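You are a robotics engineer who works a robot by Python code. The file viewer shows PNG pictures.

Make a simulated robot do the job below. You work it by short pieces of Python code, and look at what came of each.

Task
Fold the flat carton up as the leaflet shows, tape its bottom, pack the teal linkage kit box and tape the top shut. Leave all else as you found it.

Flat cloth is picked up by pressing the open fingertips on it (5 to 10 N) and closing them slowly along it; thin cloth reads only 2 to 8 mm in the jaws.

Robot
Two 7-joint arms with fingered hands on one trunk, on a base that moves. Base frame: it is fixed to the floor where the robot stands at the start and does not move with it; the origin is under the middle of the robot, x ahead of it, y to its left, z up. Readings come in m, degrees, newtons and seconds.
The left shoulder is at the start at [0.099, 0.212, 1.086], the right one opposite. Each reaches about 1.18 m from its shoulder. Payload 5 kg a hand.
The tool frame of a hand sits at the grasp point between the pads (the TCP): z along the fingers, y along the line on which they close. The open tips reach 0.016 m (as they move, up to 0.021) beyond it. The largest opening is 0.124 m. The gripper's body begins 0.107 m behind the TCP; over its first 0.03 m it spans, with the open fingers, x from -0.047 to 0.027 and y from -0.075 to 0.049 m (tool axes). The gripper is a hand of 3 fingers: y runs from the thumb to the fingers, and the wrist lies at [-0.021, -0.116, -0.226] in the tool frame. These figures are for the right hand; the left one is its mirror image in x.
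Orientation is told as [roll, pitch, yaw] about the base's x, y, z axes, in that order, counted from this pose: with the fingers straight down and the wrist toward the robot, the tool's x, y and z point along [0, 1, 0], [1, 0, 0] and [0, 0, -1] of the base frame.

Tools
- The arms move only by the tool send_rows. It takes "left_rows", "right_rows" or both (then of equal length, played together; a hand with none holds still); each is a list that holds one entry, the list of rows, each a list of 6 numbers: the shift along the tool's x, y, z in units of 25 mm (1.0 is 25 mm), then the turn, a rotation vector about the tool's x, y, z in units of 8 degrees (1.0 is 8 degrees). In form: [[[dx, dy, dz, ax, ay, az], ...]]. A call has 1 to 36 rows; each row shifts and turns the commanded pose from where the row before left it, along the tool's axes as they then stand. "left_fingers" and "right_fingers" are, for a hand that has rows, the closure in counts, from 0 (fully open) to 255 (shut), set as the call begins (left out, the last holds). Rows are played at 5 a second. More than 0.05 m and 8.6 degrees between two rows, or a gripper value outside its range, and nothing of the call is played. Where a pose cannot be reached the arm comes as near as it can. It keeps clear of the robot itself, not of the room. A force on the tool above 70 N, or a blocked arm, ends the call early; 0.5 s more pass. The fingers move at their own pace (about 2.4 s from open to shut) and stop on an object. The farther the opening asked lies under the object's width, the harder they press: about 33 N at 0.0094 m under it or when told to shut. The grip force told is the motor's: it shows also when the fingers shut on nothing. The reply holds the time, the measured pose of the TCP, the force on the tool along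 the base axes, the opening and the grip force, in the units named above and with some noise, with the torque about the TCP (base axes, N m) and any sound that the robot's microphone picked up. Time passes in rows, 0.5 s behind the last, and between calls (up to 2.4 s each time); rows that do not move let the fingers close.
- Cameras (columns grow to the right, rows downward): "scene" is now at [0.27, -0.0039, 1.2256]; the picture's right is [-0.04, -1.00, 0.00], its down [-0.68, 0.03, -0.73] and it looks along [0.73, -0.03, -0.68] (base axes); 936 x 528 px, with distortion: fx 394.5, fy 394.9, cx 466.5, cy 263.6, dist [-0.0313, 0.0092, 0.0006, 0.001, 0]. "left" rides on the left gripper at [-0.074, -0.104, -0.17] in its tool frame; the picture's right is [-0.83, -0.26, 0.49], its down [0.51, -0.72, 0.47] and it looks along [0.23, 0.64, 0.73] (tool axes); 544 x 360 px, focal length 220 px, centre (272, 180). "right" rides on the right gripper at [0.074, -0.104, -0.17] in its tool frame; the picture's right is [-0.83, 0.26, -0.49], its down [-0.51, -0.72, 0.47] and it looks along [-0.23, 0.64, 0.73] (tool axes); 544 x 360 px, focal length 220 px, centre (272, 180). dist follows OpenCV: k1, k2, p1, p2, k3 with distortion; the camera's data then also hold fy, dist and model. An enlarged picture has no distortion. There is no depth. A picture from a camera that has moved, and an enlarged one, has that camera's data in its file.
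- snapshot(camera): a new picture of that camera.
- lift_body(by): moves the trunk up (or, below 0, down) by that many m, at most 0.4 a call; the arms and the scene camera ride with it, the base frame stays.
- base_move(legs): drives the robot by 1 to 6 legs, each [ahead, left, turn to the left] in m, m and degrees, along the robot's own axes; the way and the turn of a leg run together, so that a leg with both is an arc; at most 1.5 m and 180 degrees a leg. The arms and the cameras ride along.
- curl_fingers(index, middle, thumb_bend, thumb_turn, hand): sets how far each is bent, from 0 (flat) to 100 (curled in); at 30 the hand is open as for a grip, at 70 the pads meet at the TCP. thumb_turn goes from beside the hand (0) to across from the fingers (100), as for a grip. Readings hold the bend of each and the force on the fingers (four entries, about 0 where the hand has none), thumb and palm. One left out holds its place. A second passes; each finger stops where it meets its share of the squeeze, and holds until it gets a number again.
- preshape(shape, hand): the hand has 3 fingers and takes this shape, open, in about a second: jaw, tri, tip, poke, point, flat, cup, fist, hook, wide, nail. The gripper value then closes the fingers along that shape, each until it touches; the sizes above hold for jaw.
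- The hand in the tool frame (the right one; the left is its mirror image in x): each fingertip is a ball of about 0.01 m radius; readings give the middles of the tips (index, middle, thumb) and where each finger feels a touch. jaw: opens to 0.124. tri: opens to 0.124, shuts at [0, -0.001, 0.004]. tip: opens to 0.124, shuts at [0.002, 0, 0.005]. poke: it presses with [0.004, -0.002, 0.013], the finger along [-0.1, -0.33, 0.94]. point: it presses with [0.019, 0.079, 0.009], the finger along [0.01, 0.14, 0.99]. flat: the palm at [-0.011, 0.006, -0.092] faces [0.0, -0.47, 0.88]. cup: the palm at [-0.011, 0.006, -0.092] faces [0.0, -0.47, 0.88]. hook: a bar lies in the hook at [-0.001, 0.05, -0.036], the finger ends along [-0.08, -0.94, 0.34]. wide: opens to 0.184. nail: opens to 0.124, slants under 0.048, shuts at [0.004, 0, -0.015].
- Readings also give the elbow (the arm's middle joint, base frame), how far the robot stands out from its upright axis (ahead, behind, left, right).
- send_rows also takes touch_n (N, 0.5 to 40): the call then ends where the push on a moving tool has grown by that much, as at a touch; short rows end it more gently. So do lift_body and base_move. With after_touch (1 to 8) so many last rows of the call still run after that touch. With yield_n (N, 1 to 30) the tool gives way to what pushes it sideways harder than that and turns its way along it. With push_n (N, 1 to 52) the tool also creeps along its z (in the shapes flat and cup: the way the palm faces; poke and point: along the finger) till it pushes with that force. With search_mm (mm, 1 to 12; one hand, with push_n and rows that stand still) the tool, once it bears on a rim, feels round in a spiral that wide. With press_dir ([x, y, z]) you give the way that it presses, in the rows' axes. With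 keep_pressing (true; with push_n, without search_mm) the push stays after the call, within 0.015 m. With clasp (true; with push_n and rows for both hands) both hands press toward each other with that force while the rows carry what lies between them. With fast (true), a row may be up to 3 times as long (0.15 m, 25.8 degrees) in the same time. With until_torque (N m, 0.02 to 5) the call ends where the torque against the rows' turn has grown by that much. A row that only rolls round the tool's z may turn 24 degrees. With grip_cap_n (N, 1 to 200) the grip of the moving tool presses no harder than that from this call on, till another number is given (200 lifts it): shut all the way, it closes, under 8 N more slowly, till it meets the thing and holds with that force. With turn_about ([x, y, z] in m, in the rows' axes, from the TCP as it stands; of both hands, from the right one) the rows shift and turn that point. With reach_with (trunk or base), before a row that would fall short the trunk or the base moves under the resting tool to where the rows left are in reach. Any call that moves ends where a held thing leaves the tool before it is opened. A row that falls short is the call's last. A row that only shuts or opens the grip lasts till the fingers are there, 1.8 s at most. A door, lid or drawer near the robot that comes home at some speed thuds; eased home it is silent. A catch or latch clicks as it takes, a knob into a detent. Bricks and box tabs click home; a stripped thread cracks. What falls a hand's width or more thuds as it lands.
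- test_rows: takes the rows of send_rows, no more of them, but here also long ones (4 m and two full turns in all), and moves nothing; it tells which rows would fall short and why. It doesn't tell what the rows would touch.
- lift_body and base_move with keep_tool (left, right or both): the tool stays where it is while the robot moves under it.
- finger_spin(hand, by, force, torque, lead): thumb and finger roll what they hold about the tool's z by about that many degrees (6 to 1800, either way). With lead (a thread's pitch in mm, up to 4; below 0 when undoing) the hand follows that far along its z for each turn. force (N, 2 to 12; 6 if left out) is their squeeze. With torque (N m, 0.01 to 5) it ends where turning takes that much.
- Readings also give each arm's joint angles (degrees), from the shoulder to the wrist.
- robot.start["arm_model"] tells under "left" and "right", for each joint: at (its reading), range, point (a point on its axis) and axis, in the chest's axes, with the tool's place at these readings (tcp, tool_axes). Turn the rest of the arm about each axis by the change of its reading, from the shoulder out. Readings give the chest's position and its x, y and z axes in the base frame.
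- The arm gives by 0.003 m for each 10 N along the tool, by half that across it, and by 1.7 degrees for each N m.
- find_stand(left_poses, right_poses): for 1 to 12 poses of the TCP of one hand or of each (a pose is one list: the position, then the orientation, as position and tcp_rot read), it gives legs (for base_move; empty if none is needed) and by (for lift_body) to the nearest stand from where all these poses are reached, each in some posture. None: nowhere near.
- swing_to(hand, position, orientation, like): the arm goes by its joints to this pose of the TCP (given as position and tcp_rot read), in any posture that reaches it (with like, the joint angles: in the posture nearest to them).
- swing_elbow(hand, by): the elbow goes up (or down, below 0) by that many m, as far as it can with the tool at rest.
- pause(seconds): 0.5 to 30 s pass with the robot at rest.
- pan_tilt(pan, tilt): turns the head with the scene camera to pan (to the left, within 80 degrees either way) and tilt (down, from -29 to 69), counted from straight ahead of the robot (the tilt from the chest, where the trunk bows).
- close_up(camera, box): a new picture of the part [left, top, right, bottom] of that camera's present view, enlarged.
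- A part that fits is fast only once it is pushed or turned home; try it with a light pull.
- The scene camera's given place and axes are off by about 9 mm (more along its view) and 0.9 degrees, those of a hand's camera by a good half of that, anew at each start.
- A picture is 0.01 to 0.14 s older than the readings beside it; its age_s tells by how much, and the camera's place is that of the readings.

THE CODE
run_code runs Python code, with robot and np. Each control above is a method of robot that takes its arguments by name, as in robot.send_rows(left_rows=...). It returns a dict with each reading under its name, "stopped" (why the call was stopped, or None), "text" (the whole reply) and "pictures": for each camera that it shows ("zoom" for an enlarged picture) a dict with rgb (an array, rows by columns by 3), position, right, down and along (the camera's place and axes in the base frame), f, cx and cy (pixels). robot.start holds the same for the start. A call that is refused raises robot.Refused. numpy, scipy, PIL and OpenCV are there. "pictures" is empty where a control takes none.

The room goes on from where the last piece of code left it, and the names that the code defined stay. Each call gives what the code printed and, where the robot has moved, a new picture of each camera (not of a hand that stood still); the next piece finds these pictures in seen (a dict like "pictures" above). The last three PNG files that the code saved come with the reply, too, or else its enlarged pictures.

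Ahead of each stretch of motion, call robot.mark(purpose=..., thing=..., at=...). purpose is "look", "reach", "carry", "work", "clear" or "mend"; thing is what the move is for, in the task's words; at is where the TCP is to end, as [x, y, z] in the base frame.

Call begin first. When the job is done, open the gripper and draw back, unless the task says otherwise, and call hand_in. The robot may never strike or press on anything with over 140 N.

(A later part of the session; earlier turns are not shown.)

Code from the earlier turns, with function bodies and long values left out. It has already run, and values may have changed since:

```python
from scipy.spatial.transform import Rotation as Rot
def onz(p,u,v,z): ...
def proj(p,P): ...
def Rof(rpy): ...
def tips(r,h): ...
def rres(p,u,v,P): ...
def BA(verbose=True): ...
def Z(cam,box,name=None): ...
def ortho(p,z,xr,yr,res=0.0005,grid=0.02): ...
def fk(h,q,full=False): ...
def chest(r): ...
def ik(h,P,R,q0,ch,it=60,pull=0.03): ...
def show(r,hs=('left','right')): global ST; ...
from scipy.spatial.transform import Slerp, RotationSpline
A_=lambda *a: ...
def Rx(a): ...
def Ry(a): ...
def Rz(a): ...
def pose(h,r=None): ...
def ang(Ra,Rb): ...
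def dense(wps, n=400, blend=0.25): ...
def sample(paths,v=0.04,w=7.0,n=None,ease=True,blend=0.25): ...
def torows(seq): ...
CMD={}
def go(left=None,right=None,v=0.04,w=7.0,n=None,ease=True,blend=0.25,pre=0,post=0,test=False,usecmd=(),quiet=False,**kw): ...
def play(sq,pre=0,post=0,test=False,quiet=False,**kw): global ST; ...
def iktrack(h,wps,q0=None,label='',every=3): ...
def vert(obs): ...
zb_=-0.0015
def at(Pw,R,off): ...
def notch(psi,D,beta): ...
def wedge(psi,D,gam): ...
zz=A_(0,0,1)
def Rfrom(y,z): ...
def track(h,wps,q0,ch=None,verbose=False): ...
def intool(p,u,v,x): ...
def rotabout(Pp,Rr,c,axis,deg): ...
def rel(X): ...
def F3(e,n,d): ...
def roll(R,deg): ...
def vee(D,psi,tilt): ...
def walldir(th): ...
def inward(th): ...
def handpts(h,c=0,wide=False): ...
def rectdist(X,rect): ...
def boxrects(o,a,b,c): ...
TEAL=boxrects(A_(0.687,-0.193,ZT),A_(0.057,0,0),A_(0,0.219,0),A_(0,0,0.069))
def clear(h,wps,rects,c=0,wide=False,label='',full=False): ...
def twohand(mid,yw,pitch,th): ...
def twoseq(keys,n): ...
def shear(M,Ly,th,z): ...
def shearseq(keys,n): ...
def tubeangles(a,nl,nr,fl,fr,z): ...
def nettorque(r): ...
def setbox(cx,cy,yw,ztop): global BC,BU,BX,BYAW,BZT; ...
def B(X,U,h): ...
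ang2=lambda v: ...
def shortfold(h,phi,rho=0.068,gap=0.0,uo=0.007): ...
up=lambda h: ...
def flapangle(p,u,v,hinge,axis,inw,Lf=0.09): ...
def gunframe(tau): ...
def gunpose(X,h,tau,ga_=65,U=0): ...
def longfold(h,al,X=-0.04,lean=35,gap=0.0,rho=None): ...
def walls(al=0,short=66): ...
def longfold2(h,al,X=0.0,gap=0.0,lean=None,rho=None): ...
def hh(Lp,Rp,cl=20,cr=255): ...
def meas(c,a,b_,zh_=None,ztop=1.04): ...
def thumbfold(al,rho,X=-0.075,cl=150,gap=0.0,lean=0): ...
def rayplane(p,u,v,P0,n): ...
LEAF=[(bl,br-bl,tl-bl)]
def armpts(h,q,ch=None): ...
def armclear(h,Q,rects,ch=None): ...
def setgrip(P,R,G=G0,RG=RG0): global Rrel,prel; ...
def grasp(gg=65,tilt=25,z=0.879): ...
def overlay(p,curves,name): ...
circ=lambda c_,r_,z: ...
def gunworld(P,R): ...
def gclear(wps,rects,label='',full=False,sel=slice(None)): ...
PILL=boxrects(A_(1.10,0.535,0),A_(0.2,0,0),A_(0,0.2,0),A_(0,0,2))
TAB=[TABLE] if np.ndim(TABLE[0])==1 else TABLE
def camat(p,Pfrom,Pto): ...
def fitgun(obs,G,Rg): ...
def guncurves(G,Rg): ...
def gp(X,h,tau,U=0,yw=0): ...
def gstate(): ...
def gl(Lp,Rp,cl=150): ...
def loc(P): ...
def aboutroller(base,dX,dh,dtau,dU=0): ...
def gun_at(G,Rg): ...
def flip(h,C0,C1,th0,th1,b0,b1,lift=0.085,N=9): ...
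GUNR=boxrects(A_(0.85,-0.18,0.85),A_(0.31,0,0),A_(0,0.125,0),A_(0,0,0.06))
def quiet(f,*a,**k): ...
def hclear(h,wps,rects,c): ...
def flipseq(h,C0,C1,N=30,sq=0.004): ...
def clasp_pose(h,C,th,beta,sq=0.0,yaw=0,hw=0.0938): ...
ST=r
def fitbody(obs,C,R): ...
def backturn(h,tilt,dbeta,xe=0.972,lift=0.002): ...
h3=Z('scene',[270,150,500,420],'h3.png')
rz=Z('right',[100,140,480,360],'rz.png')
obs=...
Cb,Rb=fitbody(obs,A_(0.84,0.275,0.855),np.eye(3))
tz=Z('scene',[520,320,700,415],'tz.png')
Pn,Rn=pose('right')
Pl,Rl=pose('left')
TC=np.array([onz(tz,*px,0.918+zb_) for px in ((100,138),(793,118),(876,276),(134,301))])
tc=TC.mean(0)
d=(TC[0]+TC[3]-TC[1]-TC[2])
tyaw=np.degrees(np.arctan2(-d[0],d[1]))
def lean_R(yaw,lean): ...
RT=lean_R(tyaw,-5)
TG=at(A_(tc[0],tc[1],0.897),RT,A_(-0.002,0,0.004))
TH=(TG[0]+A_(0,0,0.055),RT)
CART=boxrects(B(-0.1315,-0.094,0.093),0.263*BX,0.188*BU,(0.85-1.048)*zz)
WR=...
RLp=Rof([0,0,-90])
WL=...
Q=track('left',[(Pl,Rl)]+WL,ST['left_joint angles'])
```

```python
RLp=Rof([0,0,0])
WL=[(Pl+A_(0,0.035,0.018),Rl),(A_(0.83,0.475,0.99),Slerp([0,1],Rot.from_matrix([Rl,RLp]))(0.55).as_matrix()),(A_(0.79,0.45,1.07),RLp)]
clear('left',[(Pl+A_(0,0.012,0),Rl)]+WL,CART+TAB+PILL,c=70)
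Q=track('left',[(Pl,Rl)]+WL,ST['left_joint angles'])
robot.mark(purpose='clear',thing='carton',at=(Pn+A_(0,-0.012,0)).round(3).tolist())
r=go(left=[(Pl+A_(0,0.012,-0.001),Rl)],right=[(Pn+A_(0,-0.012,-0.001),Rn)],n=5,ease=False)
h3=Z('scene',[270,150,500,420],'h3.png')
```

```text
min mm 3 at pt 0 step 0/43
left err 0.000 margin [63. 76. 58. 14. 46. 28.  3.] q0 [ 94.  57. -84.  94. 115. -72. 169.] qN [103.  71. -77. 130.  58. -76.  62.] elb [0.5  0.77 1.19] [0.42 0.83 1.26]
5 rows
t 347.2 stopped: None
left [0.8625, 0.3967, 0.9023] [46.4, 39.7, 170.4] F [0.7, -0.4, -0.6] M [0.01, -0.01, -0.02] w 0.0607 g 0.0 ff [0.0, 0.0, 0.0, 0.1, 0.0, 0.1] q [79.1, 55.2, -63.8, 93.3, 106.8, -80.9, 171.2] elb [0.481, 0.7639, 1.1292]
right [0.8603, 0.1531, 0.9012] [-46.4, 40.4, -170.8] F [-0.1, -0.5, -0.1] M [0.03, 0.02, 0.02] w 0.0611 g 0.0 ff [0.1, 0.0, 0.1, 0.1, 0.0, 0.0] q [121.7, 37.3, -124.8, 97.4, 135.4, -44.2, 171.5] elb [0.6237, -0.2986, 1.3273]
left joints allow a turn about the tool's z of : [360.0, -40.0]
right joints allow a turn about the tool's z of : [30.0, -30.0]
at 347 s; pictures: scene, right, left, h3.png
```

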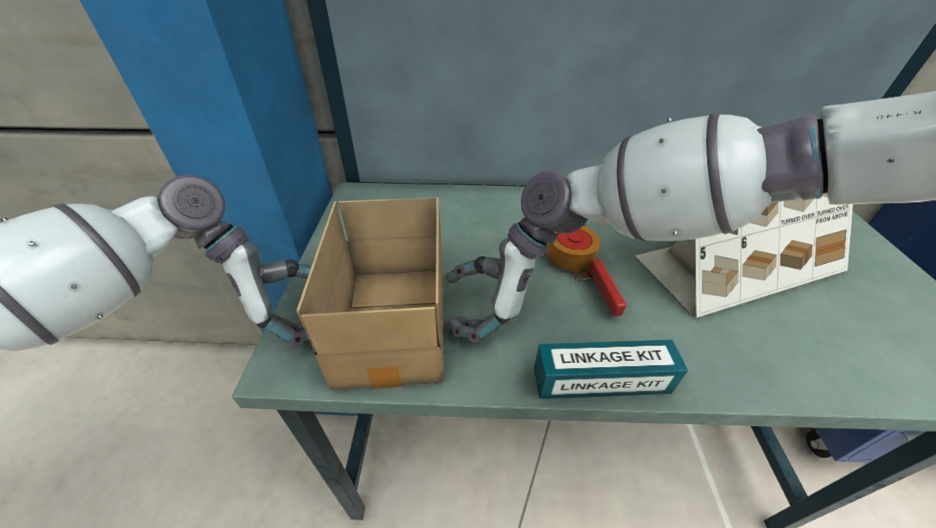

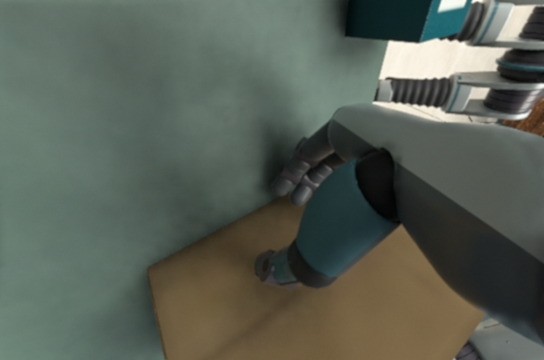

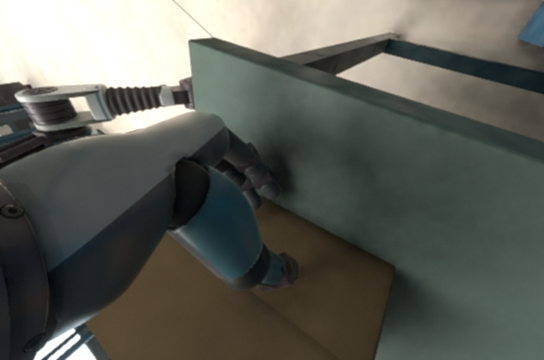

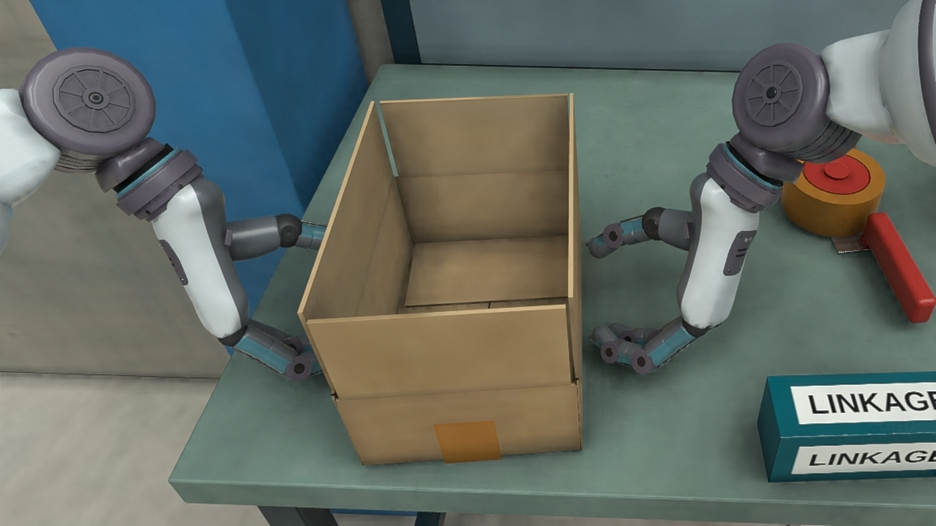

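```python
WR[0]=(Pn+A_(0,-0.04,0.02),Rn);WL[0]=(Pl+A_(0,0.04,0.02),Rl)
robot.mark(purpose='reach',thing='teal linkage kit box',at=TH[0].round(3).tolist())
go(left=WL,right=WR,v=0.03,test=True)
r=go(left=WL,right=WR,v=0.03,right_fingers=70,left_fingers=60,post=1)
tz=Z('right',[130,100,450,360]);overlay(tz,[([*(TC-A_(0,0,zb_)),TC[0]-A_(0,0,zb_)],'lime')],'tz.png')
h3=Z('scene',[270,150,500,420],'h3.png')
```

```text
27 rows: every row is in reach
left fingertips at the last pose, as now bent (base frame): [[0.829, 0.441, 1.065], [0.829, 0.465, 1.066], [0.748, 0.451, 1.066]]
right fingertips at the last pose, as now bent (base frame): [[0.755, -0.075, 0.948], [0.755, -0.098, 0.948], [0.674, -0.083, 0.958]]
28 rows
t 353.2 stopped: None
left [0.7885, 0.4499, 1.0698] [0.1, -0.3, 0.1] F [-0.7, -0.2, 0.4] M [0.01, -0.03, 0.02] w 0.0977 g 0.2 ff [0.0, 0.0, 0.1, 0.2, 0.0, 0.1] q [96.2, 70.0, -68.8, 130.2, 56.8, -78.4, 60.2] elb [0.4151, 0.8276, 1.2365]
right [0.7149, -0.0819, 0.9561] [-0.2, 5.1, -0.3] F [0.2, 0.6, 0.1] M [-0.01, -0.01, -0.03] w 0.0899 g 0.2 ff [0.0, 0.1, 0.0, 0.1, 0.0, 0.0] q [131.0, 70.1, -124.3, 136.4, 48.6, -63.7, 78.2] elb [0.4127, -0.4728, 1.3211]
left joints allow a turn about the tool's z of : [230.0, -110.0]
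right joints allow a turn about the tool's z of : [100.0, -240.0]
at 353 s; pictures: scene, right, left, tz.png, h3.png
```

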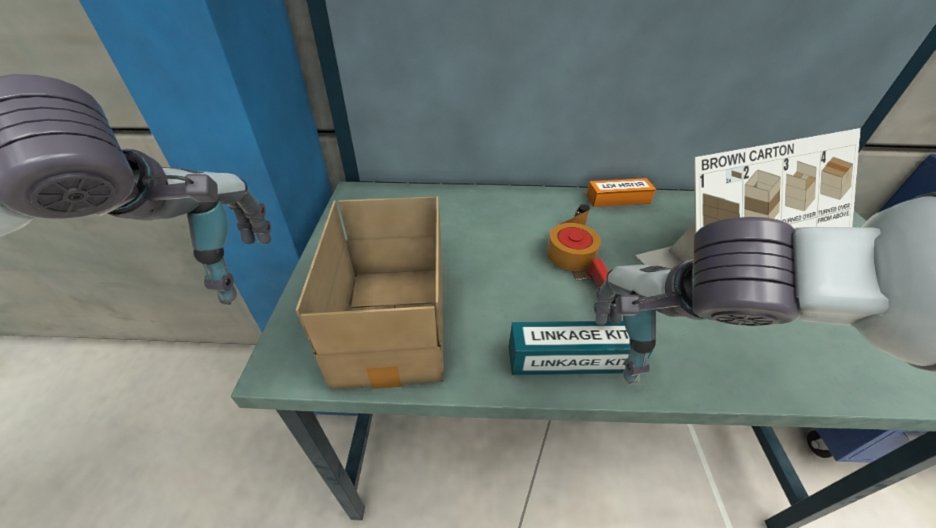

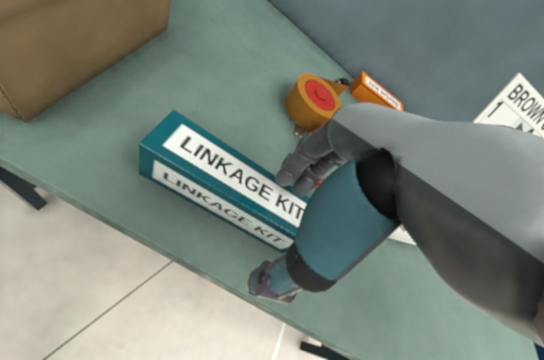

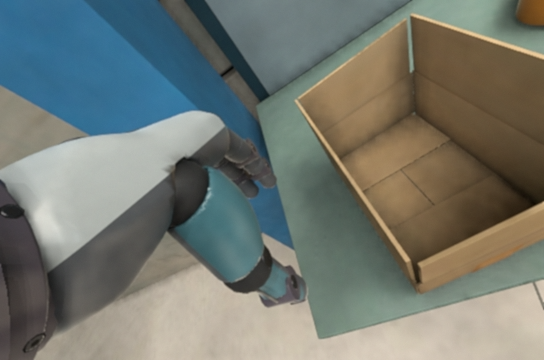

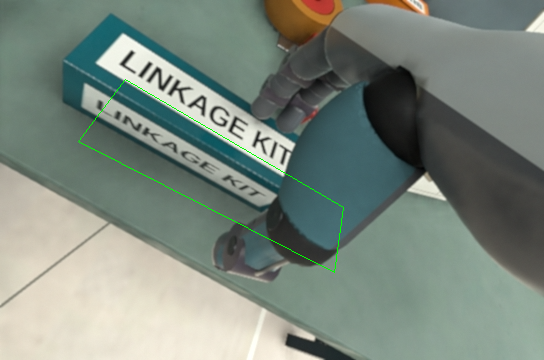

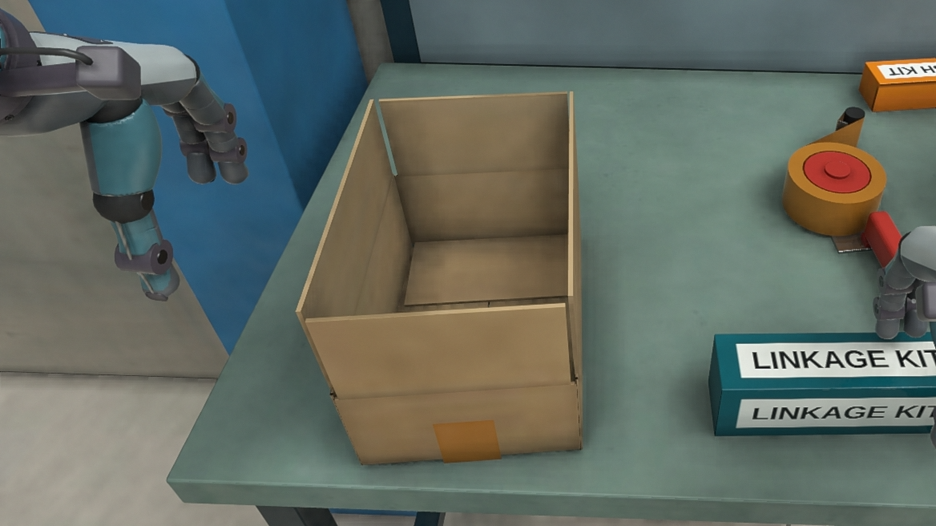

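```python
tz=Z('scene',[495,295,675,395],'tz.png');rz=Z('right',[125,90,325,260],'rz.png');rz2=Z('right',[330,180,480,290],'rz2.png')
print(r['text'][-600:])
```

```text
0.0079, 0.0538, 0.0048], [-0.0163, 0.0547, 0.0053], [-0.0002, -0.056, 0.0027]]
right_joint angles: [131.0, 70.1, -124.3, 136.4, 48.6, -63.7, 78.2]
right_elbow: [0.4127, -0.4728, 1.3211]
left joints allow a turn about the tool's z of: [230.0, -110.0]
right joints allow a turn about the tool's z of: [100.0, -240.0]
trunk travel left (down, up): [-0.474, 0.089]
robot x, y, heading: [0.1688, 0.1763, 0.1]
stands out: [0.715, 0.26, 0.735, 0.738]
chest position: [0.2074, 0.1772, 1.2895]
chest axes: [[0.9191, 0.0009, -0.3941], [-0.0009, 1.0, 0.0], [0.3941, 0.0003, 0.9191]]
head pan, tilt: [-2.4, 42.9]
at 353 s; pictures: tz.png, rz.png, rz2.png
```

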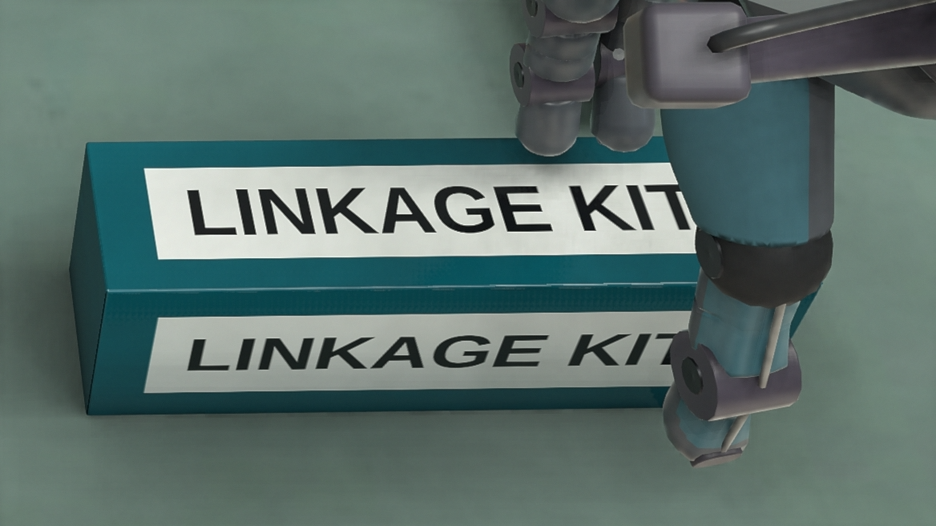

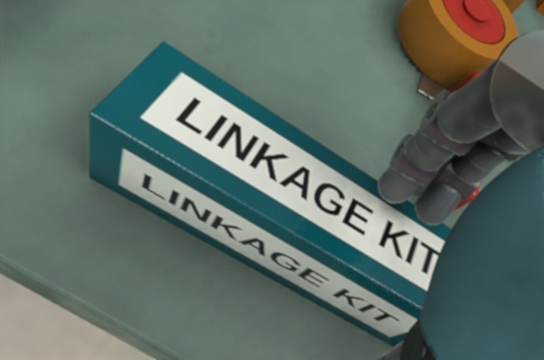

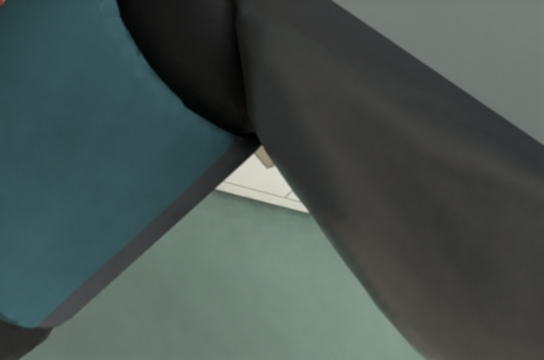

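```python
a1=onz(tz,87,142,0.918+zb_);a2=onz(tz,106,291,0.918+zb_);a3=onz(tz,690,284,0.918+zb_);b1=onz(rz,164,41,0.918+zb_);b2=onz(rz,91,112,0.918+zb_);b3=onz(rz,420,308,0.918+zb_)
print(a1,a2,a3,b1,b2,b3,onz(tz,86,415,0.85+zb_),onz(tz,662,407,0.85+zb_))
d=(a2-a3)/np.linalg.norm(a2-a3);tyaw=np.degrees(np.arctan2(-d[0],d[1]));tc=(a1+a2+b1+b2)/4-0.11*d;print(tc,tyaw)
for nm,px,z in (('nearL hinge',(335,399),0.955),('nearR hinge',(576,385),0.955),('nearflap L',(306,321),1.044),('nearflap R',(565,305),1.044),('farflap L',(380,101),1.044),('farflap R',(568,95),1.044),('Lflap near',(298,312),1.048),('Lflap far',(373,100),1.048),('Rflap near',(570,296),1.048),('Rflap far',(572,93),1.048),('botL',(362,464),0.852),('botR',(582,449),0.852),('far hinge L',(397,176),0.955)):
    print(nm,onz(h3,*px,z+zb_).round(4))
```

```text
[0.7905 0.0635 0.9165] [0.733  0.0652 0.9165] [ 0.7283 -0.1142  0.9165] [0.7919 0.0645 0.9165] [0.7343 0.066  0.9165] [ 0.7296 -0.1246  0.9165] [0.7318 0.0656 0.8485] [ 0.7271 -0.1244  0.8485]
[ 0.7596 -0.0452  0.9165] -1.4756252561402685
nearL hinge [0.7109 0.3614 0.9535]
nearR hinge [0.7162 0.1823 0.9535]
nearflap L [0.7118 0.3584 1.0425]
nearflap R [0.7191 0.1864 1.0425]
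farflap L [0.9716 0.3592 1.0425]
farflap R [0.9757 0.1874 1.0425]
Lflap near [0.7164 0.3638 1.0465]
Lflap far [0.9674 0.3639 1.0465]
Rflap near [0.7236 0.1829 1.0465]
Rflap far [0.9728 0.1835 1.0465]
botL [0.7162 0.366  0.8505]
botR [0.7227 0.1811 0.8505]
far hinge L [0.9719 0.3613 0.9535]
at 353 s; pictures: none, as the robot has not moved
```

```python
setbox(0.845,0.273,0.2,0.955)
CART=boxrects(B(-0.1315,-0.0935,0.093),0.263*BX,0.187*BU,(0.85-1.048)*zz)
RT=lean_R(tyaw,-5);TG=at(A_(tc[0],tc[1],0.895),RT,A_(-0.002,0,0.004))
robot.mark(purpose='reach',thing='teal linkage kit box',at=TG[0].round(3).tolist())
r=go(right=[(TG[0]+A_(0,0,0.058),RT),TG],v=0.016,blend=0.3)
rz=Z('right',[125,60,445,330],'rz.png')
s=Z('scene',[495,285,675,395],'tz.png');print(onz(s,*proj(s,a1),0.918+zb_))
```

```text
10 rows
t 355.7 stopped: None
right [0.7607, -0.0435, 0.9011] [0.1, 5.0, -1.7] F [0.1, -0.3, -0.2] M [-0.01, -0.01, -0.01] w 0.0899 g 0.1 ff [0.1, 0.0, 0.0, 0.0, 0.1, 0.0] q [122.3, 60.0, -122.5, 128.7, 43.0, -61.7, 86.8] elb [0.4908, -0.4334, 1.3051]
right joints allow a turn about the tool's z of : [100.0, -50.0]
[0.7905 0.0635 0.9165]
at 356 s; pictures: scene, right, rz.png, tz.png
```

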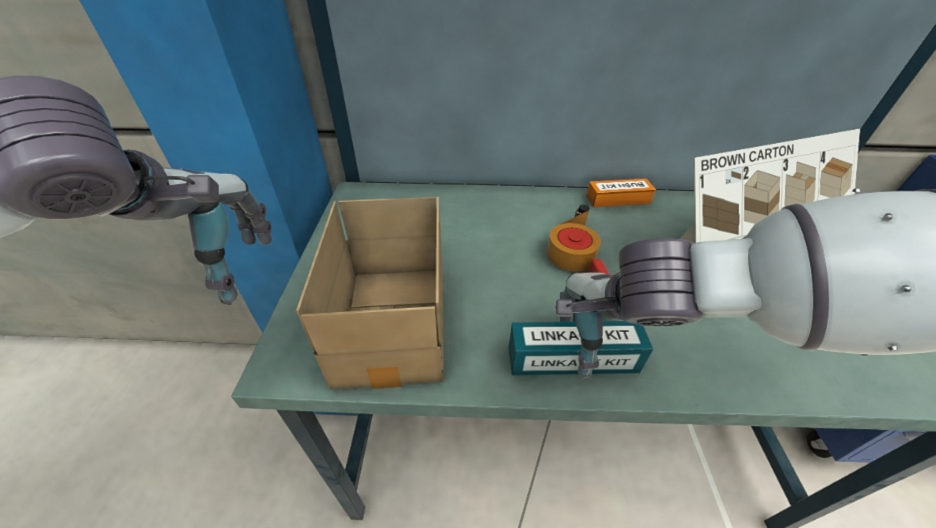

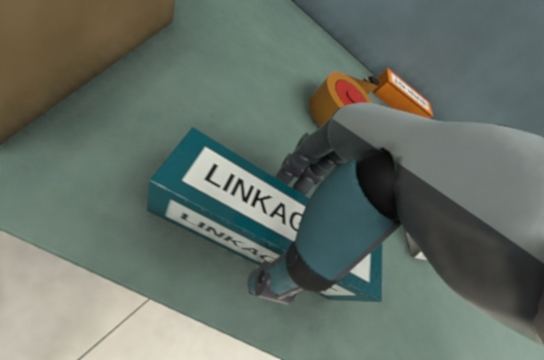

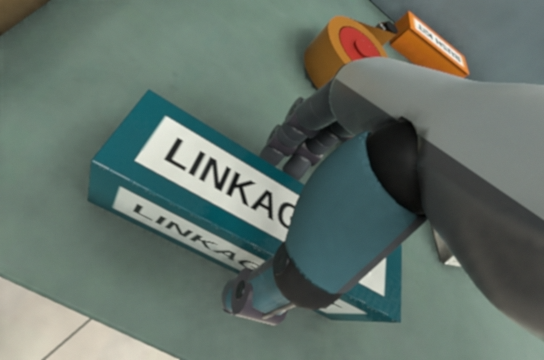

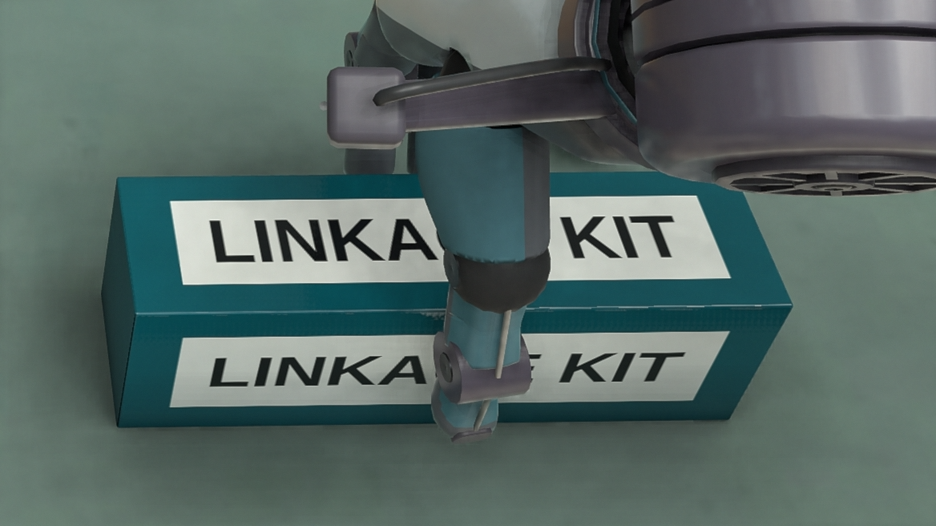

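```python
r=play({'right':[CMD['right']]},post=4,right_fingers=255,quiet=True);show(r,['right'])
robot.mark(purpose='carry',thing='teal linkage kit box',at=(TG[0]+A_(0.005,0,0.05)).round(3).tolist())
PB0=pose('right')
r=go(right=[(TG[0]+A_(0.005,0,0.05),RT)],usecmd=['right'],v=0.015,post=2)
s=Z('scene',[495,265,675,395],'tz.png');print(tips(r,'right'))
```

```text
t 358.5 stopped: None
right [0.7604, -0.0434, 0.9011] [0.0, 5.0, -1.7] F [0.8, 0.5, -0.3] M [0.03, -0.02, 0.06] w 0.0487 g 32.8 ff [18.7, 11.6, 0.1, 0.0, 29.7, 0.1] q [122.2, 60.0, -122.5, 128.7, 42.8, -61.7, 86.8] elb [0.4933, -0.4331, 1.3074]
left_mean force : [0.05, 0.01, 0.1]
right_mean force : [0.32, -0.02, -0.02]
right_touch : [[0.0083, 0.0268, 0.0043], [-0.0164, 0.0264, 0.0057], [-0.0003, -0.0312, 0.0029]]
right joints allow a turn about the tool's z of : [100.0, -50.0]
8 rows
t 360.1 stopped: None
right [0.7672, -0.0442, 0.9486] [0.2, 5.0, -1.8] F [-0.5, 0.4, -5.5] M [0.04, 0.04, 0.02] w 0.047 g 32.4 ff [18.6, 11.6, 0.0, 0.0, 30.1, 0.1] q [126.5, 61.1, -120.3, 129.8, 49.4, -63.9, 83.1] elb [0.4813, -0.4352, 1.3258]
left_mean force : [0.25, 0.29, -0.42]
right_mean force : [-0.31, -0.19, -5.34]
right_touch : [[0.0078, 0.0257, 0.0048], [-0.0155, 0.026, 0.0057], [-0.0004, -0.0322, 0.0026]]
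right joints allow a turn about the tool's z of : [100.0, -230.0]
[[ 0.7995 -0.0375  0.9408]
 [ 0.7992 -0.0612  0.9404]
 [ 0.7271 -0.0428  0.9484]]
at 360 s; pictures: scene, right, tz.png
```

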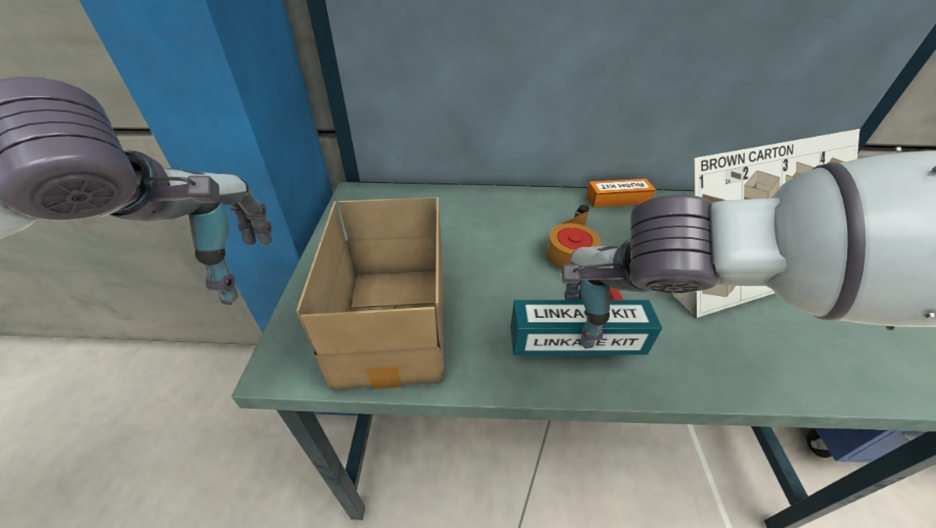

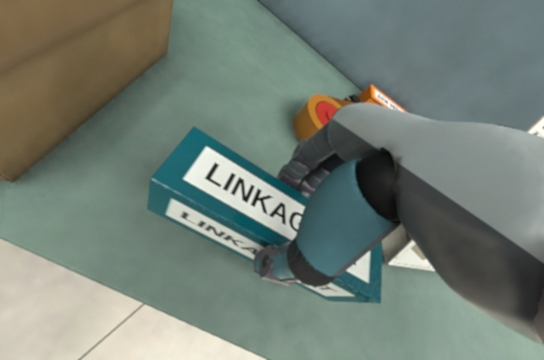

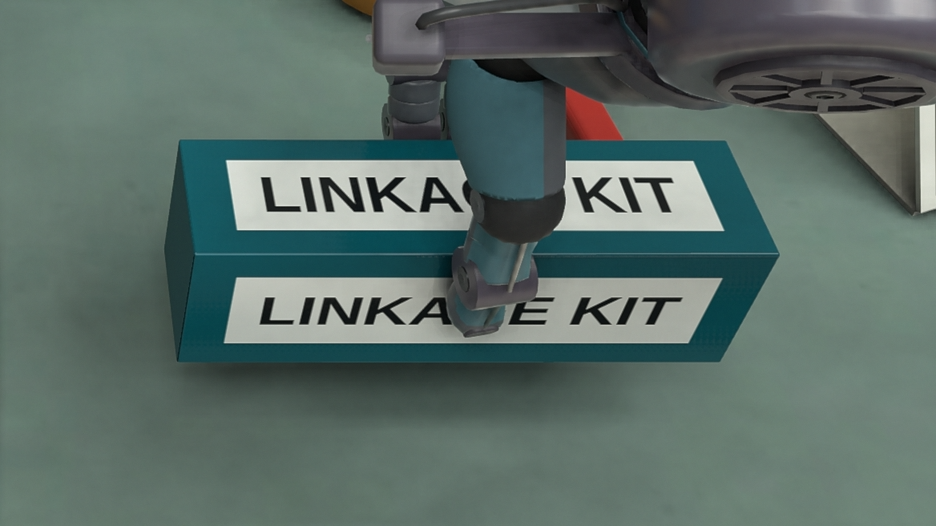

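```python
Rb0=Rz(tyaw);Cb0=A_(tc[0],tc[1],0.884)
bp=Rb0.T@(PB0[0]-Cb0);bR=Rb0.T@PB0[1]
def boxpose(C,yaw): Rb=Rz(yaw);return (np.array(C)+Rb@bp,Rb@bR)
BP=np.array([(x,y,z) for x in (-0.029,0.029) for y in np.linspace(-0.11,0.11,9) for z in (-0.034,0.034)])
def bclear(wps,rects):
    out=[]
    for P,R in sample({'right':wps},v=0.015,w=4,ease=False)['right']:
        Rb=R@bR.T;X=P-Rb@bp+BP@Rb.T;out.append(int(1000*min(rectdist(X,r_).min() for r_ in rects)))
    return out
OPEN=CART[2:]
Pn,Rn=pose('right')
W=[boxpose(A_(0.79,-0.03,1.04),15),boxpose(A_(0.83,0.05,1.112),50),boxpose(B(0,-0.04,0.157),87),boxpose(B(0,-0.006,0.147),90+BYAW)]
PL=boxpose(B(0,-0.006,0.891-0.955),90+BYAW)
print(min(bclear([(Pn,Rn)]+W,CART)),min(bclear([W[-1],PL],OPEN)),min(bclear([(Pn,Rn)]+W,GUNR+LEAF)))
clear('right',[W[-1],PL],OPEN,c=110,full=True)
Q=track('right',[(Pn,Rn)]+W+[PL],ST['right_joint angles']);print(min(armclear('right',Q,OPEN+LEAF)))
print(hh(pose('left'),W[-1],cl=60,cr=140)[0])
robot.mark(purpose='carry',thing='teal linkage kit box',at=W[-1][0].round(3).tolist())
r=go(right=W,usecmd=['right'],v=0.03,w=6.5,post=2)
P,R=pose('right');Rb=R@bR.T;Cb=P-Rb@bp
def boxcurves(Cb,Rb,hx=(0.029,0.11,0.034)):
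    return [([Cb+Rb@A_(sx*hx[0],sy*hx[1],z) for sx,sy in ((1,1),(1,-1),(-1,-1),(-1,1),(1,1))],'lime') for z in (-hx[2],hx[2])]
h3=Z('scene',[250,100,520,420]);overlay(h3,boxcurves(Cb,Rb),'h3.png');lz=Z('left',[270,0,544,320]);overlay(lz,boxcurves(Cb,Rb),'lz.png')
```

```text
20 21 48
 73(0) 61(10) 50(10) 41(1) 33(1) 29(1) 26(2) 19(2) 18(2) 18(2) 18(2) 18(2) 18(2) 18(2) 18(2) 11(20)
right err 0.000 margin [63. 49. 60. 14. 67. 40. 99.] q0 [ 98.  64. -87. 130.  48. -75.  73.] qN [ 91.  26. -77.  93.  85. -66. -29.] elb [ 0.46 -0.45  1.22] [ 0.64 -0.21  1.12]
(35, 5)
0.082
21 rows
t 364.5 stopped: None
right [0.8438, 0.2667, 1.119] [0.2, 4.6, 89.8] F [-1.0, 0.5, -4.9] M [0.0, 0.0, 0.0] w 0.0466 g 33.4 ff [18.6, 11.8, 0.0, 0.0, 30.5, 0.1] q [126.1, 27.2, -99.2, 94.9, 116.1, -56.8, -28.1] elb [0.6576, -0.2215, 1.3766]
left_mean force : [0.2, -0.05, -0.26]
right_mean force : [0.1, 0.56, -5.61]
right_touch : [[0.0076, 0.026, 0.0049], [-0.016, 0.0268, 0.0057], [0.0001, -0.0327, 0.0037]]
right joints allow a turn about the tool's z of : [210.0, -140.0]
at 364 s; pictures: scene, right, h3.png, lz.png
```

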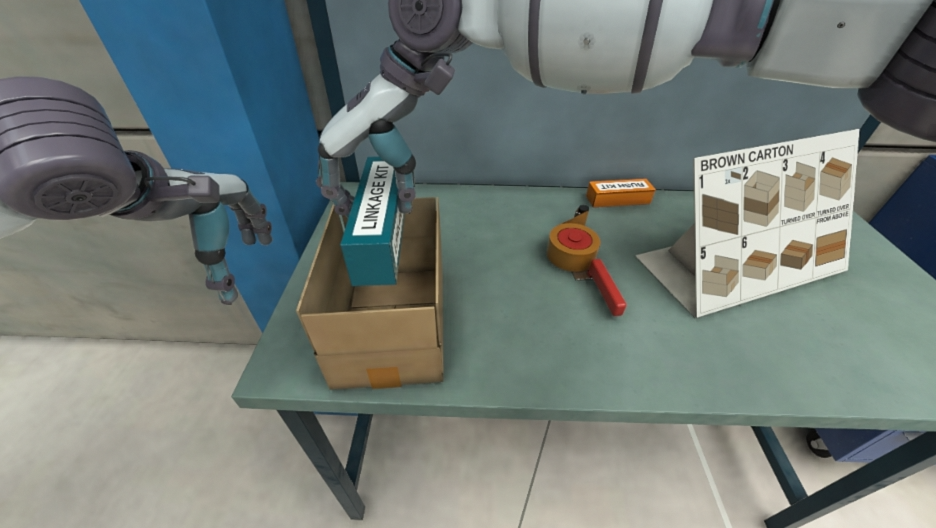

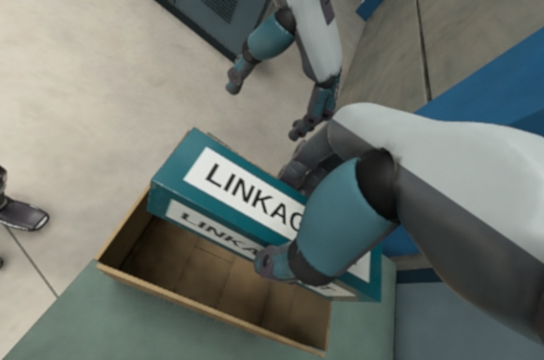

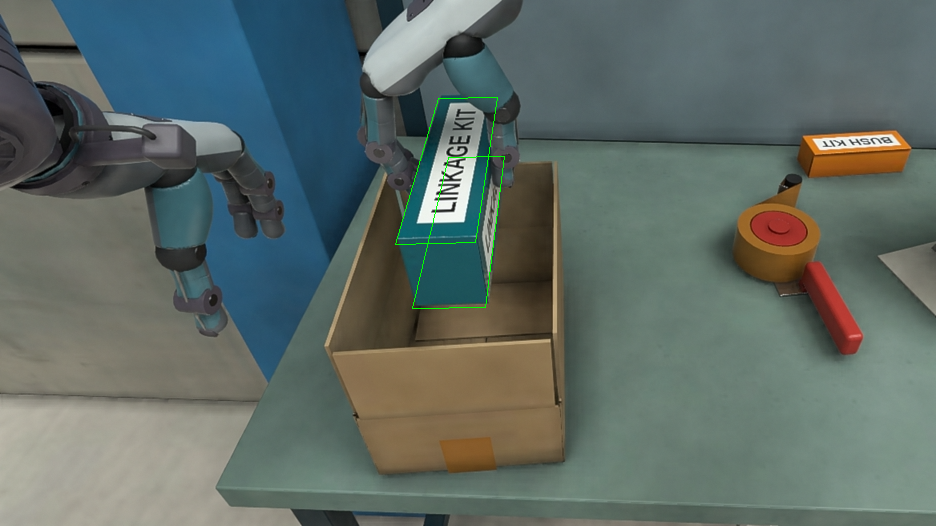

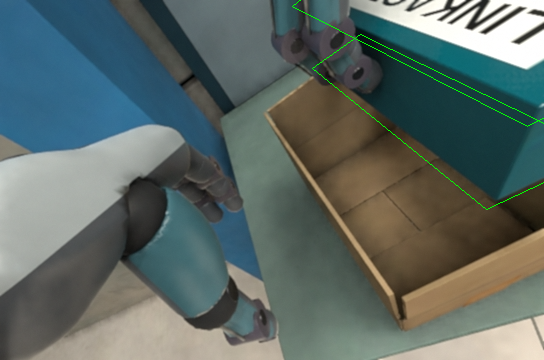

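```python
PL=boxpose(B(0,-0.004,0.891-0.955),90+BYAW)
robot.mark(purpose='carry',thing='teal linkage kit box into the carton',at=PL[0].round(3).tolist())
r=go(right=[(PL[0]+A_(0,0,0.014),PL[1])],usecmd=['right'],v=0.022,quiet=True);show(r,['right'])
if not r['stopped'] and abs(r['right_force'][2]+5.3)<3:
    r=go(right=[(PL[0]+A_(0,0,-0.008),PL[1])],usecmd=['right'],v=0.004,ease=False,touch_n=5.5)
h3=Z('scene',[250,100,520,420],'h3.png')
```

```text
t 367.1 stopped: None
right [0.8459, 0.2692, 0.9235] [0.2, 4.6, 89.7] F [0.6, -0.4, -5.3] M [0.05, 0.05, 0.03] w 0.0465 g 33.2 ff [18.7, 11.7, 0.0, 0.1, 30.4, 0.0] q [114.3, 25.4, -106.6, 93.3, 106.7, -44.7, -30.7] elb [0.6761, -0.2079, 1.28]
right_touch : [[0.0084, 0.026, 0.0051], [-0.016, 0.0265, 0.0061], [-0.0001, -0.0317, 0.0031]]
right joints allow a turn about the tool's z of : [160.0, -150.0]
6 rows
t 368.9 stopped: stopped in row 6 (right hand): the force on the tool changed by as much as was asked; the commanded pose now lies on the row's line, as far along as the tool got
right [0.8458, 0.2689, 0.9079] [0.2, 4.6, 89.7] F [0.3, 0.9, -3.5] M [0.05, 0.02, 0.01] w 0.0463 g 32.9 ff [18.8, 12.2, 0.1, 0.1, 30.9, 0.0] q [112.9, 25.3, -106.6, 92.9, 105.6, -44.2, -30.8] elb [0.6738, -0.208, 1.2705]
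right_touch : [[0.0077, 0.0264, 0.0052], [-0.0158, 0.0257, 0.0062], [0.0002, -0.0325, 0.0032]]
right joints allow a turn about the tool's z of : [160.0, -150.0]
stopped in row 6 (right hand) : the force on the tool changed by as much as was asked; the commanded pose now lies on the row's line, as far along as the tool got
at 369 s; pictures: scene, right, h3.png
```

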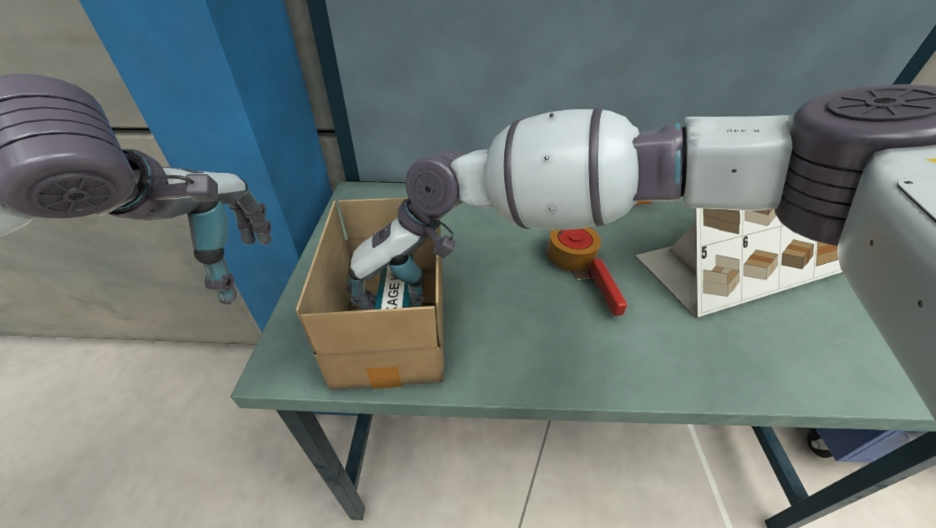

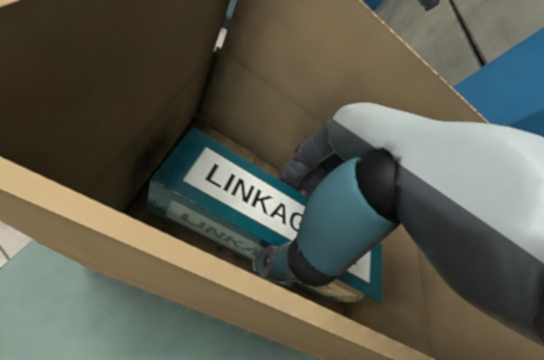

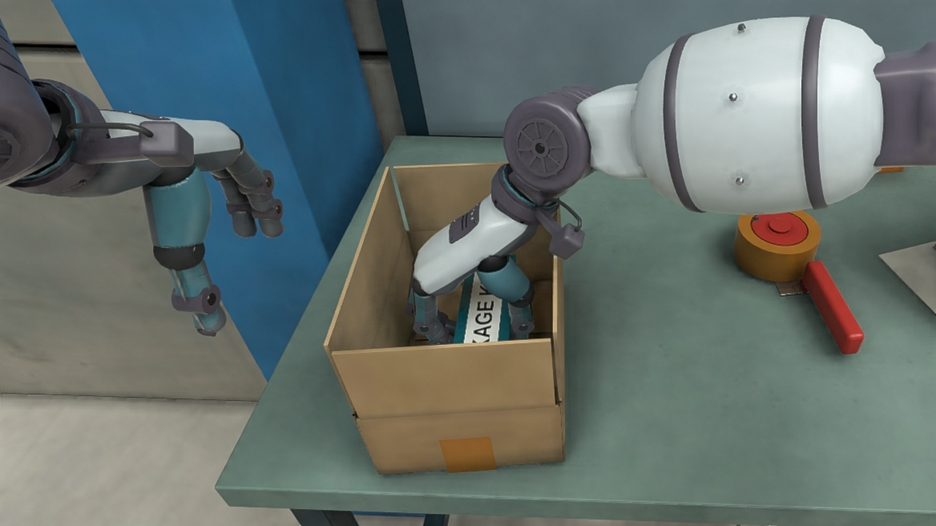

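```python
def densepts(h,c):
    hp,hr=handpts(h,c);P=[];Rr=[]
    for ch in ((0,1,2,4),(5,6,7,9),(10,11,12,13)):
        for a,b_ in zip(ch[:-1],ch[1:]):
            for u in np.linspace(0,1,6)[:-1]: P.append(hp[a]*(1-u)+hp[b_]*u);Rr.append(max(0.0112,hr[a])*(1-u)+hr[b_]*u)
    return np.array(P),np.array(Rr)
def farfold(phi,R,U,rho=0.068,gap=0.0):
    f=np.radians(phi);t=-np.sin(f)*BX+np.cos(f)*zz;n=np.cos(f)*BX+np.sin(f)*zz
    hp,hr=densepts('right',255);off=hp@R.T;pt=off@t+rho;pn=off@n;ex=np.maximum(0,pt-0.088);ok=ex<hr
    sup=np.max((-pn+np.sqrt(np.maximum(0,hr**2-ex**2)))[ok])
    return (B(0.13,U,0)+rho*t+(sup+0.0015+gap)*n,R)
def nearthumb(phi,rho,U=0.043,gap=0.0,cl=0):
    f=np.radians(phi);t=np.sin(f)*BX+np.cos(f)*zz;n=-np.cos(f)*BX+np.sin(f)*zz;R=Rfrom(BX,-zz)
    hp,hr=densepts('left',cl);hp=hp[30:];hr=hr[30:];off=(hp-hp[0])@R.T;pt=off@t+rho;pn=off@n;ex=np.maximum(0,pt-0.088);ok=ex<hr
    sup=np.max((-pn+np.sqrt(np.maximum(0,hr**2-ex**2)))[ok])
    return at(B(-0.13,U,0)+rho*t+(sup+0.0015+gap)*n,R,hp[0])
LONG=[(B(-0.127,s*0.09,0.003),0.254*BX,0.09*zz) for s in (1,-1)]
Lend=nearthumb(100,0.058)
for yw_,ln,U in ((45,0,-0.042),(55,0,-0.04),(60,0,-0.035),(60,8,-0.035),(50,8,-0.04),(40,0,-0.045),(70,0,-0.033)):
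    R=lean_R(yw_,ln);Rend=farfold(100,R,U,rho=0.06)
    print(yw_,ln,U,hh(Lend,Rend,cl=0),hh(nearthumb(70,0.06),Rend,cl=0)[0],round(hclear('right',[farfold(0,R,U),farfold(45,R,U),Rend],LONG,255),4))
print(hclear('left',[nearthumb(0,0.075),nearthumb(45,0.066),Lend],LONG,0),[loc(nearthumb(p,0.07)[0]) for p in (0,20,40,60,90)])
```

```text
45 0 -0.042 (np.float64(0.0146), array([0.742, 0.242, 1.129]), array([0.787, 0.21 , 1.134])) 0.0196 0.0078
55 0 -0.04 (np.float64(0.0095), array([0.924, 0.307, 1.009]), array([0.933, 0.278, 0.996])) 0.0109 0.0061
60 0 -0.035 (np.float64(0.0029), array([0.924, 0.307, 1.009]), array([0.929, 0.284, 0.996])) 0.0036 0.0092
60 8 -0.035 (np.float64(0.0045), array([0.924, 0.307, 1.009]), array([0.927, 0.28 , 1.001])) 0.0056 -0.0038
50 8 -0.04 (np.float64(0.0134), array([0.924, 0.307, 1.009]), array([0.934, 0.272, 1.001])) 0.0154 -0.004
40 0 -0.045 (np.float64(0.0092), array([0.742, 0.242, 1.129]), array([0.785, 0.218, 1.134])) 0.021 0.0071
70 0 -0.033 (np.float64(-0.0006), array([0.924, 0.307, 1.009]), array([0.921, 0.288, 0.996])) -0.0019 0.0086
0.007461327027435266 [array([-0.0753,  0.043 ,  0.072 ]), array([-0.046 ,  0.043 ,  0.0721]), array([-0.0227,  0.043 ,  0.0638]), array([-0.0037,  0.043 ,  0.048 ]), array([0.012 , 0.043 , 0.0147])]
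at 369 s; pictures: none, as the robot has not moved
```

```python
Pn,Rn=pose('right');RF=lean_R(47,0);UR=-0.041
robot.mark(purpose='clear',thing='teal linkage kit box',at=(Pn+A_(0,0,0.07)).round(3).tolist())
r=play({'right':[(Pn,Rn)]},post=3,right_fingers=108)
Pn,Rn=pose('right')
R0_=farfold(0,RF,UR,rho=0.07,gap=0.008);L0_=nearthumb(0,0.074,gap=0.008)
WR=[(Pn+A_(0,0,0.10),Rn),(A_(0.88,Pn[1]-0.005,1.08),lean_R(80,-3)),(A_(R0_[0][0]-0.005,R0_[0][1],1.085),lean_R(50,0)),R0_]
sR=sample({'right':[(Pn,Rn)]+WR},v=0.022)['right']
k=next(i for i,(P,R) in enumerate(sR) if P[2]>0.96)
Pl,Rl=pose('left')
sL=sample({'left':[(Pl,Rl),(A_(L0_[0][0],L0_[0][1]+0.01,1.08),L0_[1]),L0_]},n=10)['left'];sL=[sL[0]]*(len(sR)-len(sL))+sL
print(k,len(sR),[int(1000*hh(a,b_,cl=0,cr=200)[0]) for a,b_ in zip(sL,sR)])
print(hclear('right',sR[k:],OPEN,108),hclear('right',sR[k+3:],OPEN,255),hclear('left',sL[-11:],OPEN,0))
Q=track('right',[(Pn,Rn)]+WR+[farfold(100,RF,UR)],ST['right_joint angles']);Q=track('left',[(Pl,Rl),L0_,Lend],ST['left_joint angles'])
r=play({'right':sR[:k+1]},touch_n=8)
h3=Z('scene',[250,100,520,420],'h3.png')
```

```text
3 rows
t 370.6 stopped: None
right [0.8457, 0.2688, 0.9078] [0.1, 4.7, 89.7] F [0.4, 0.2, 0.3] M [0.01, 0.03, 0.0] w 0.0712 g 0.1 ff [0.1, 0.1, 0.0, 0.1, 0.0, 0.0] q [112.9, 25.3, -106.6, 92.9, 105.6, -44.3, -30.8] elb [0.6738, -0.208, 1.2705]
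left_mean force : [-0.13, -0.02, -0.04]
right_mean force : [-0.26, 0.1, -0.66]
right joints allow a turn about the tool's z of : [160.0, -150.0]
4 21 [119, 115, 109, 102, 99, 98, 94, 94, 94, 94, 100, 106, 111, 119, 134, 151, 142, 123, 119, 117, 117]
-0.0077848509131793675 0.007999999999999882 0.007181863343121795
right err 0.000 margin [ 66.  47.  65.  44.  73.  44. 144.] q0 [ 95.  26. -82.  93.  89. -61. -28.] qN [ 92.  31. -74. 100.  61. -63.  21.] elb [ 0.65 -0.21  1.15] [ 0.63 -0.25  1.14]
left err 0.000 margin [ 68.  74.  64.  10. 107.  28.  94.] q0 [ 98.  70. -71. 130.  57. -78.  61.] qN [ 97.  51. -83. 121.  43. -78.  74.] elb [0.42 0.83 1.24] [0.54 0.74 1.19]
4 rows
t 373.7 stopped: None
right [0.8436, 0.2681, 0.9725] [0.1, 4.7, 89.7] F [0.7, 0.0, -0.1] M [0.04, -0.03, 0.0] w 0.0712 g 0.0 ff [0.0, 0.1, 0.0, 0.0, 0.0, 0.0] q [116.9, 26.3, -103.9, 94.9, 107.8, -48.3, -29.0] elb [0.6692, -0.216, 1.3005]
right joints allow a turn about the tool's z of : [150.0, -150.0]
at 374 s; pictures: scene, right, h3.png
```

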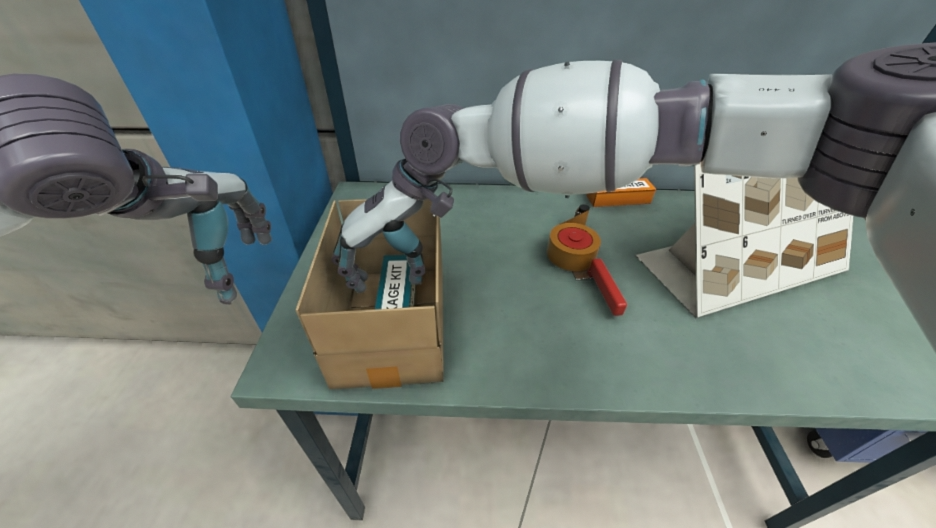

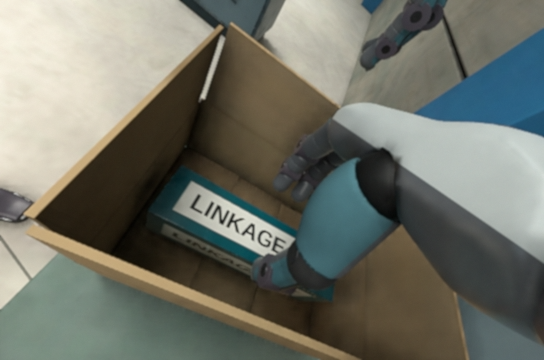

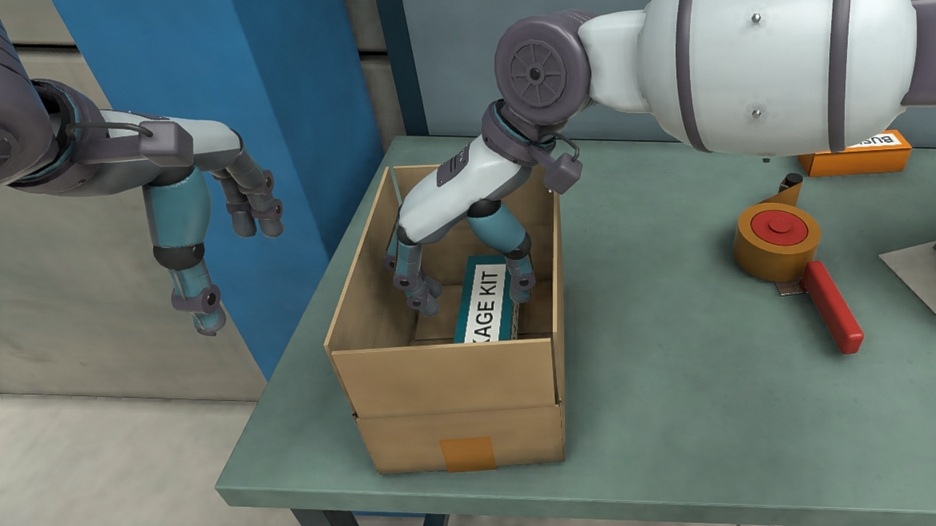

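```python
robot.mark(purpose='reach',thing='short flaps of the carton top',at=R0_[0].round(3).tolist())
r=play({'left':sL[k:],'right':sR[k:]},right_fingers=255,left_fingers=0,post=1)
h3=Z('scene',[250,100,520,420],'h3.png');rz=Z('right',[150,120,450,360],'rz.png')
```

```text
17 rows
t 377.4 stopped: None
left [0.763, 0.3163, 1.0316] [0.1, -0.2, 0.1] F [0.2, -1.1, 0.3] M [0.04, -0.01, -0.02] w 0.1214 g 0.1 ff [0.1, 0.0, 0.0, 0.0, 0.1, 0.0] q [94.9, 54.2, -73.2, 134.4, 47.2, -89.9, 75.3] elb [0.52, 0.7581, 1.194]
right [1.0128, 0.2326, 1.0267] [-0.1, 0.3, 47.2] F [-0.8, 0.1, 0.0] M [0.02, 0.04, -0.02] w 0.0 g 33.0 ff [0.0, 0.0, 0.0, 0.0, 0.0, 0.0] q [125.1, 23.3, -112.2, 81.5, 96.8, -38.5, 11.1] elb [0.6716, -0.1918, 1.3597]
left joints allow a turn about the tool's z of : [250.0, -90.0]
right joints allow a turn about the tool's z of : [170.0, -100.0]
at 377 s; pictures: scene, right, left, h3.png, rz.png
```

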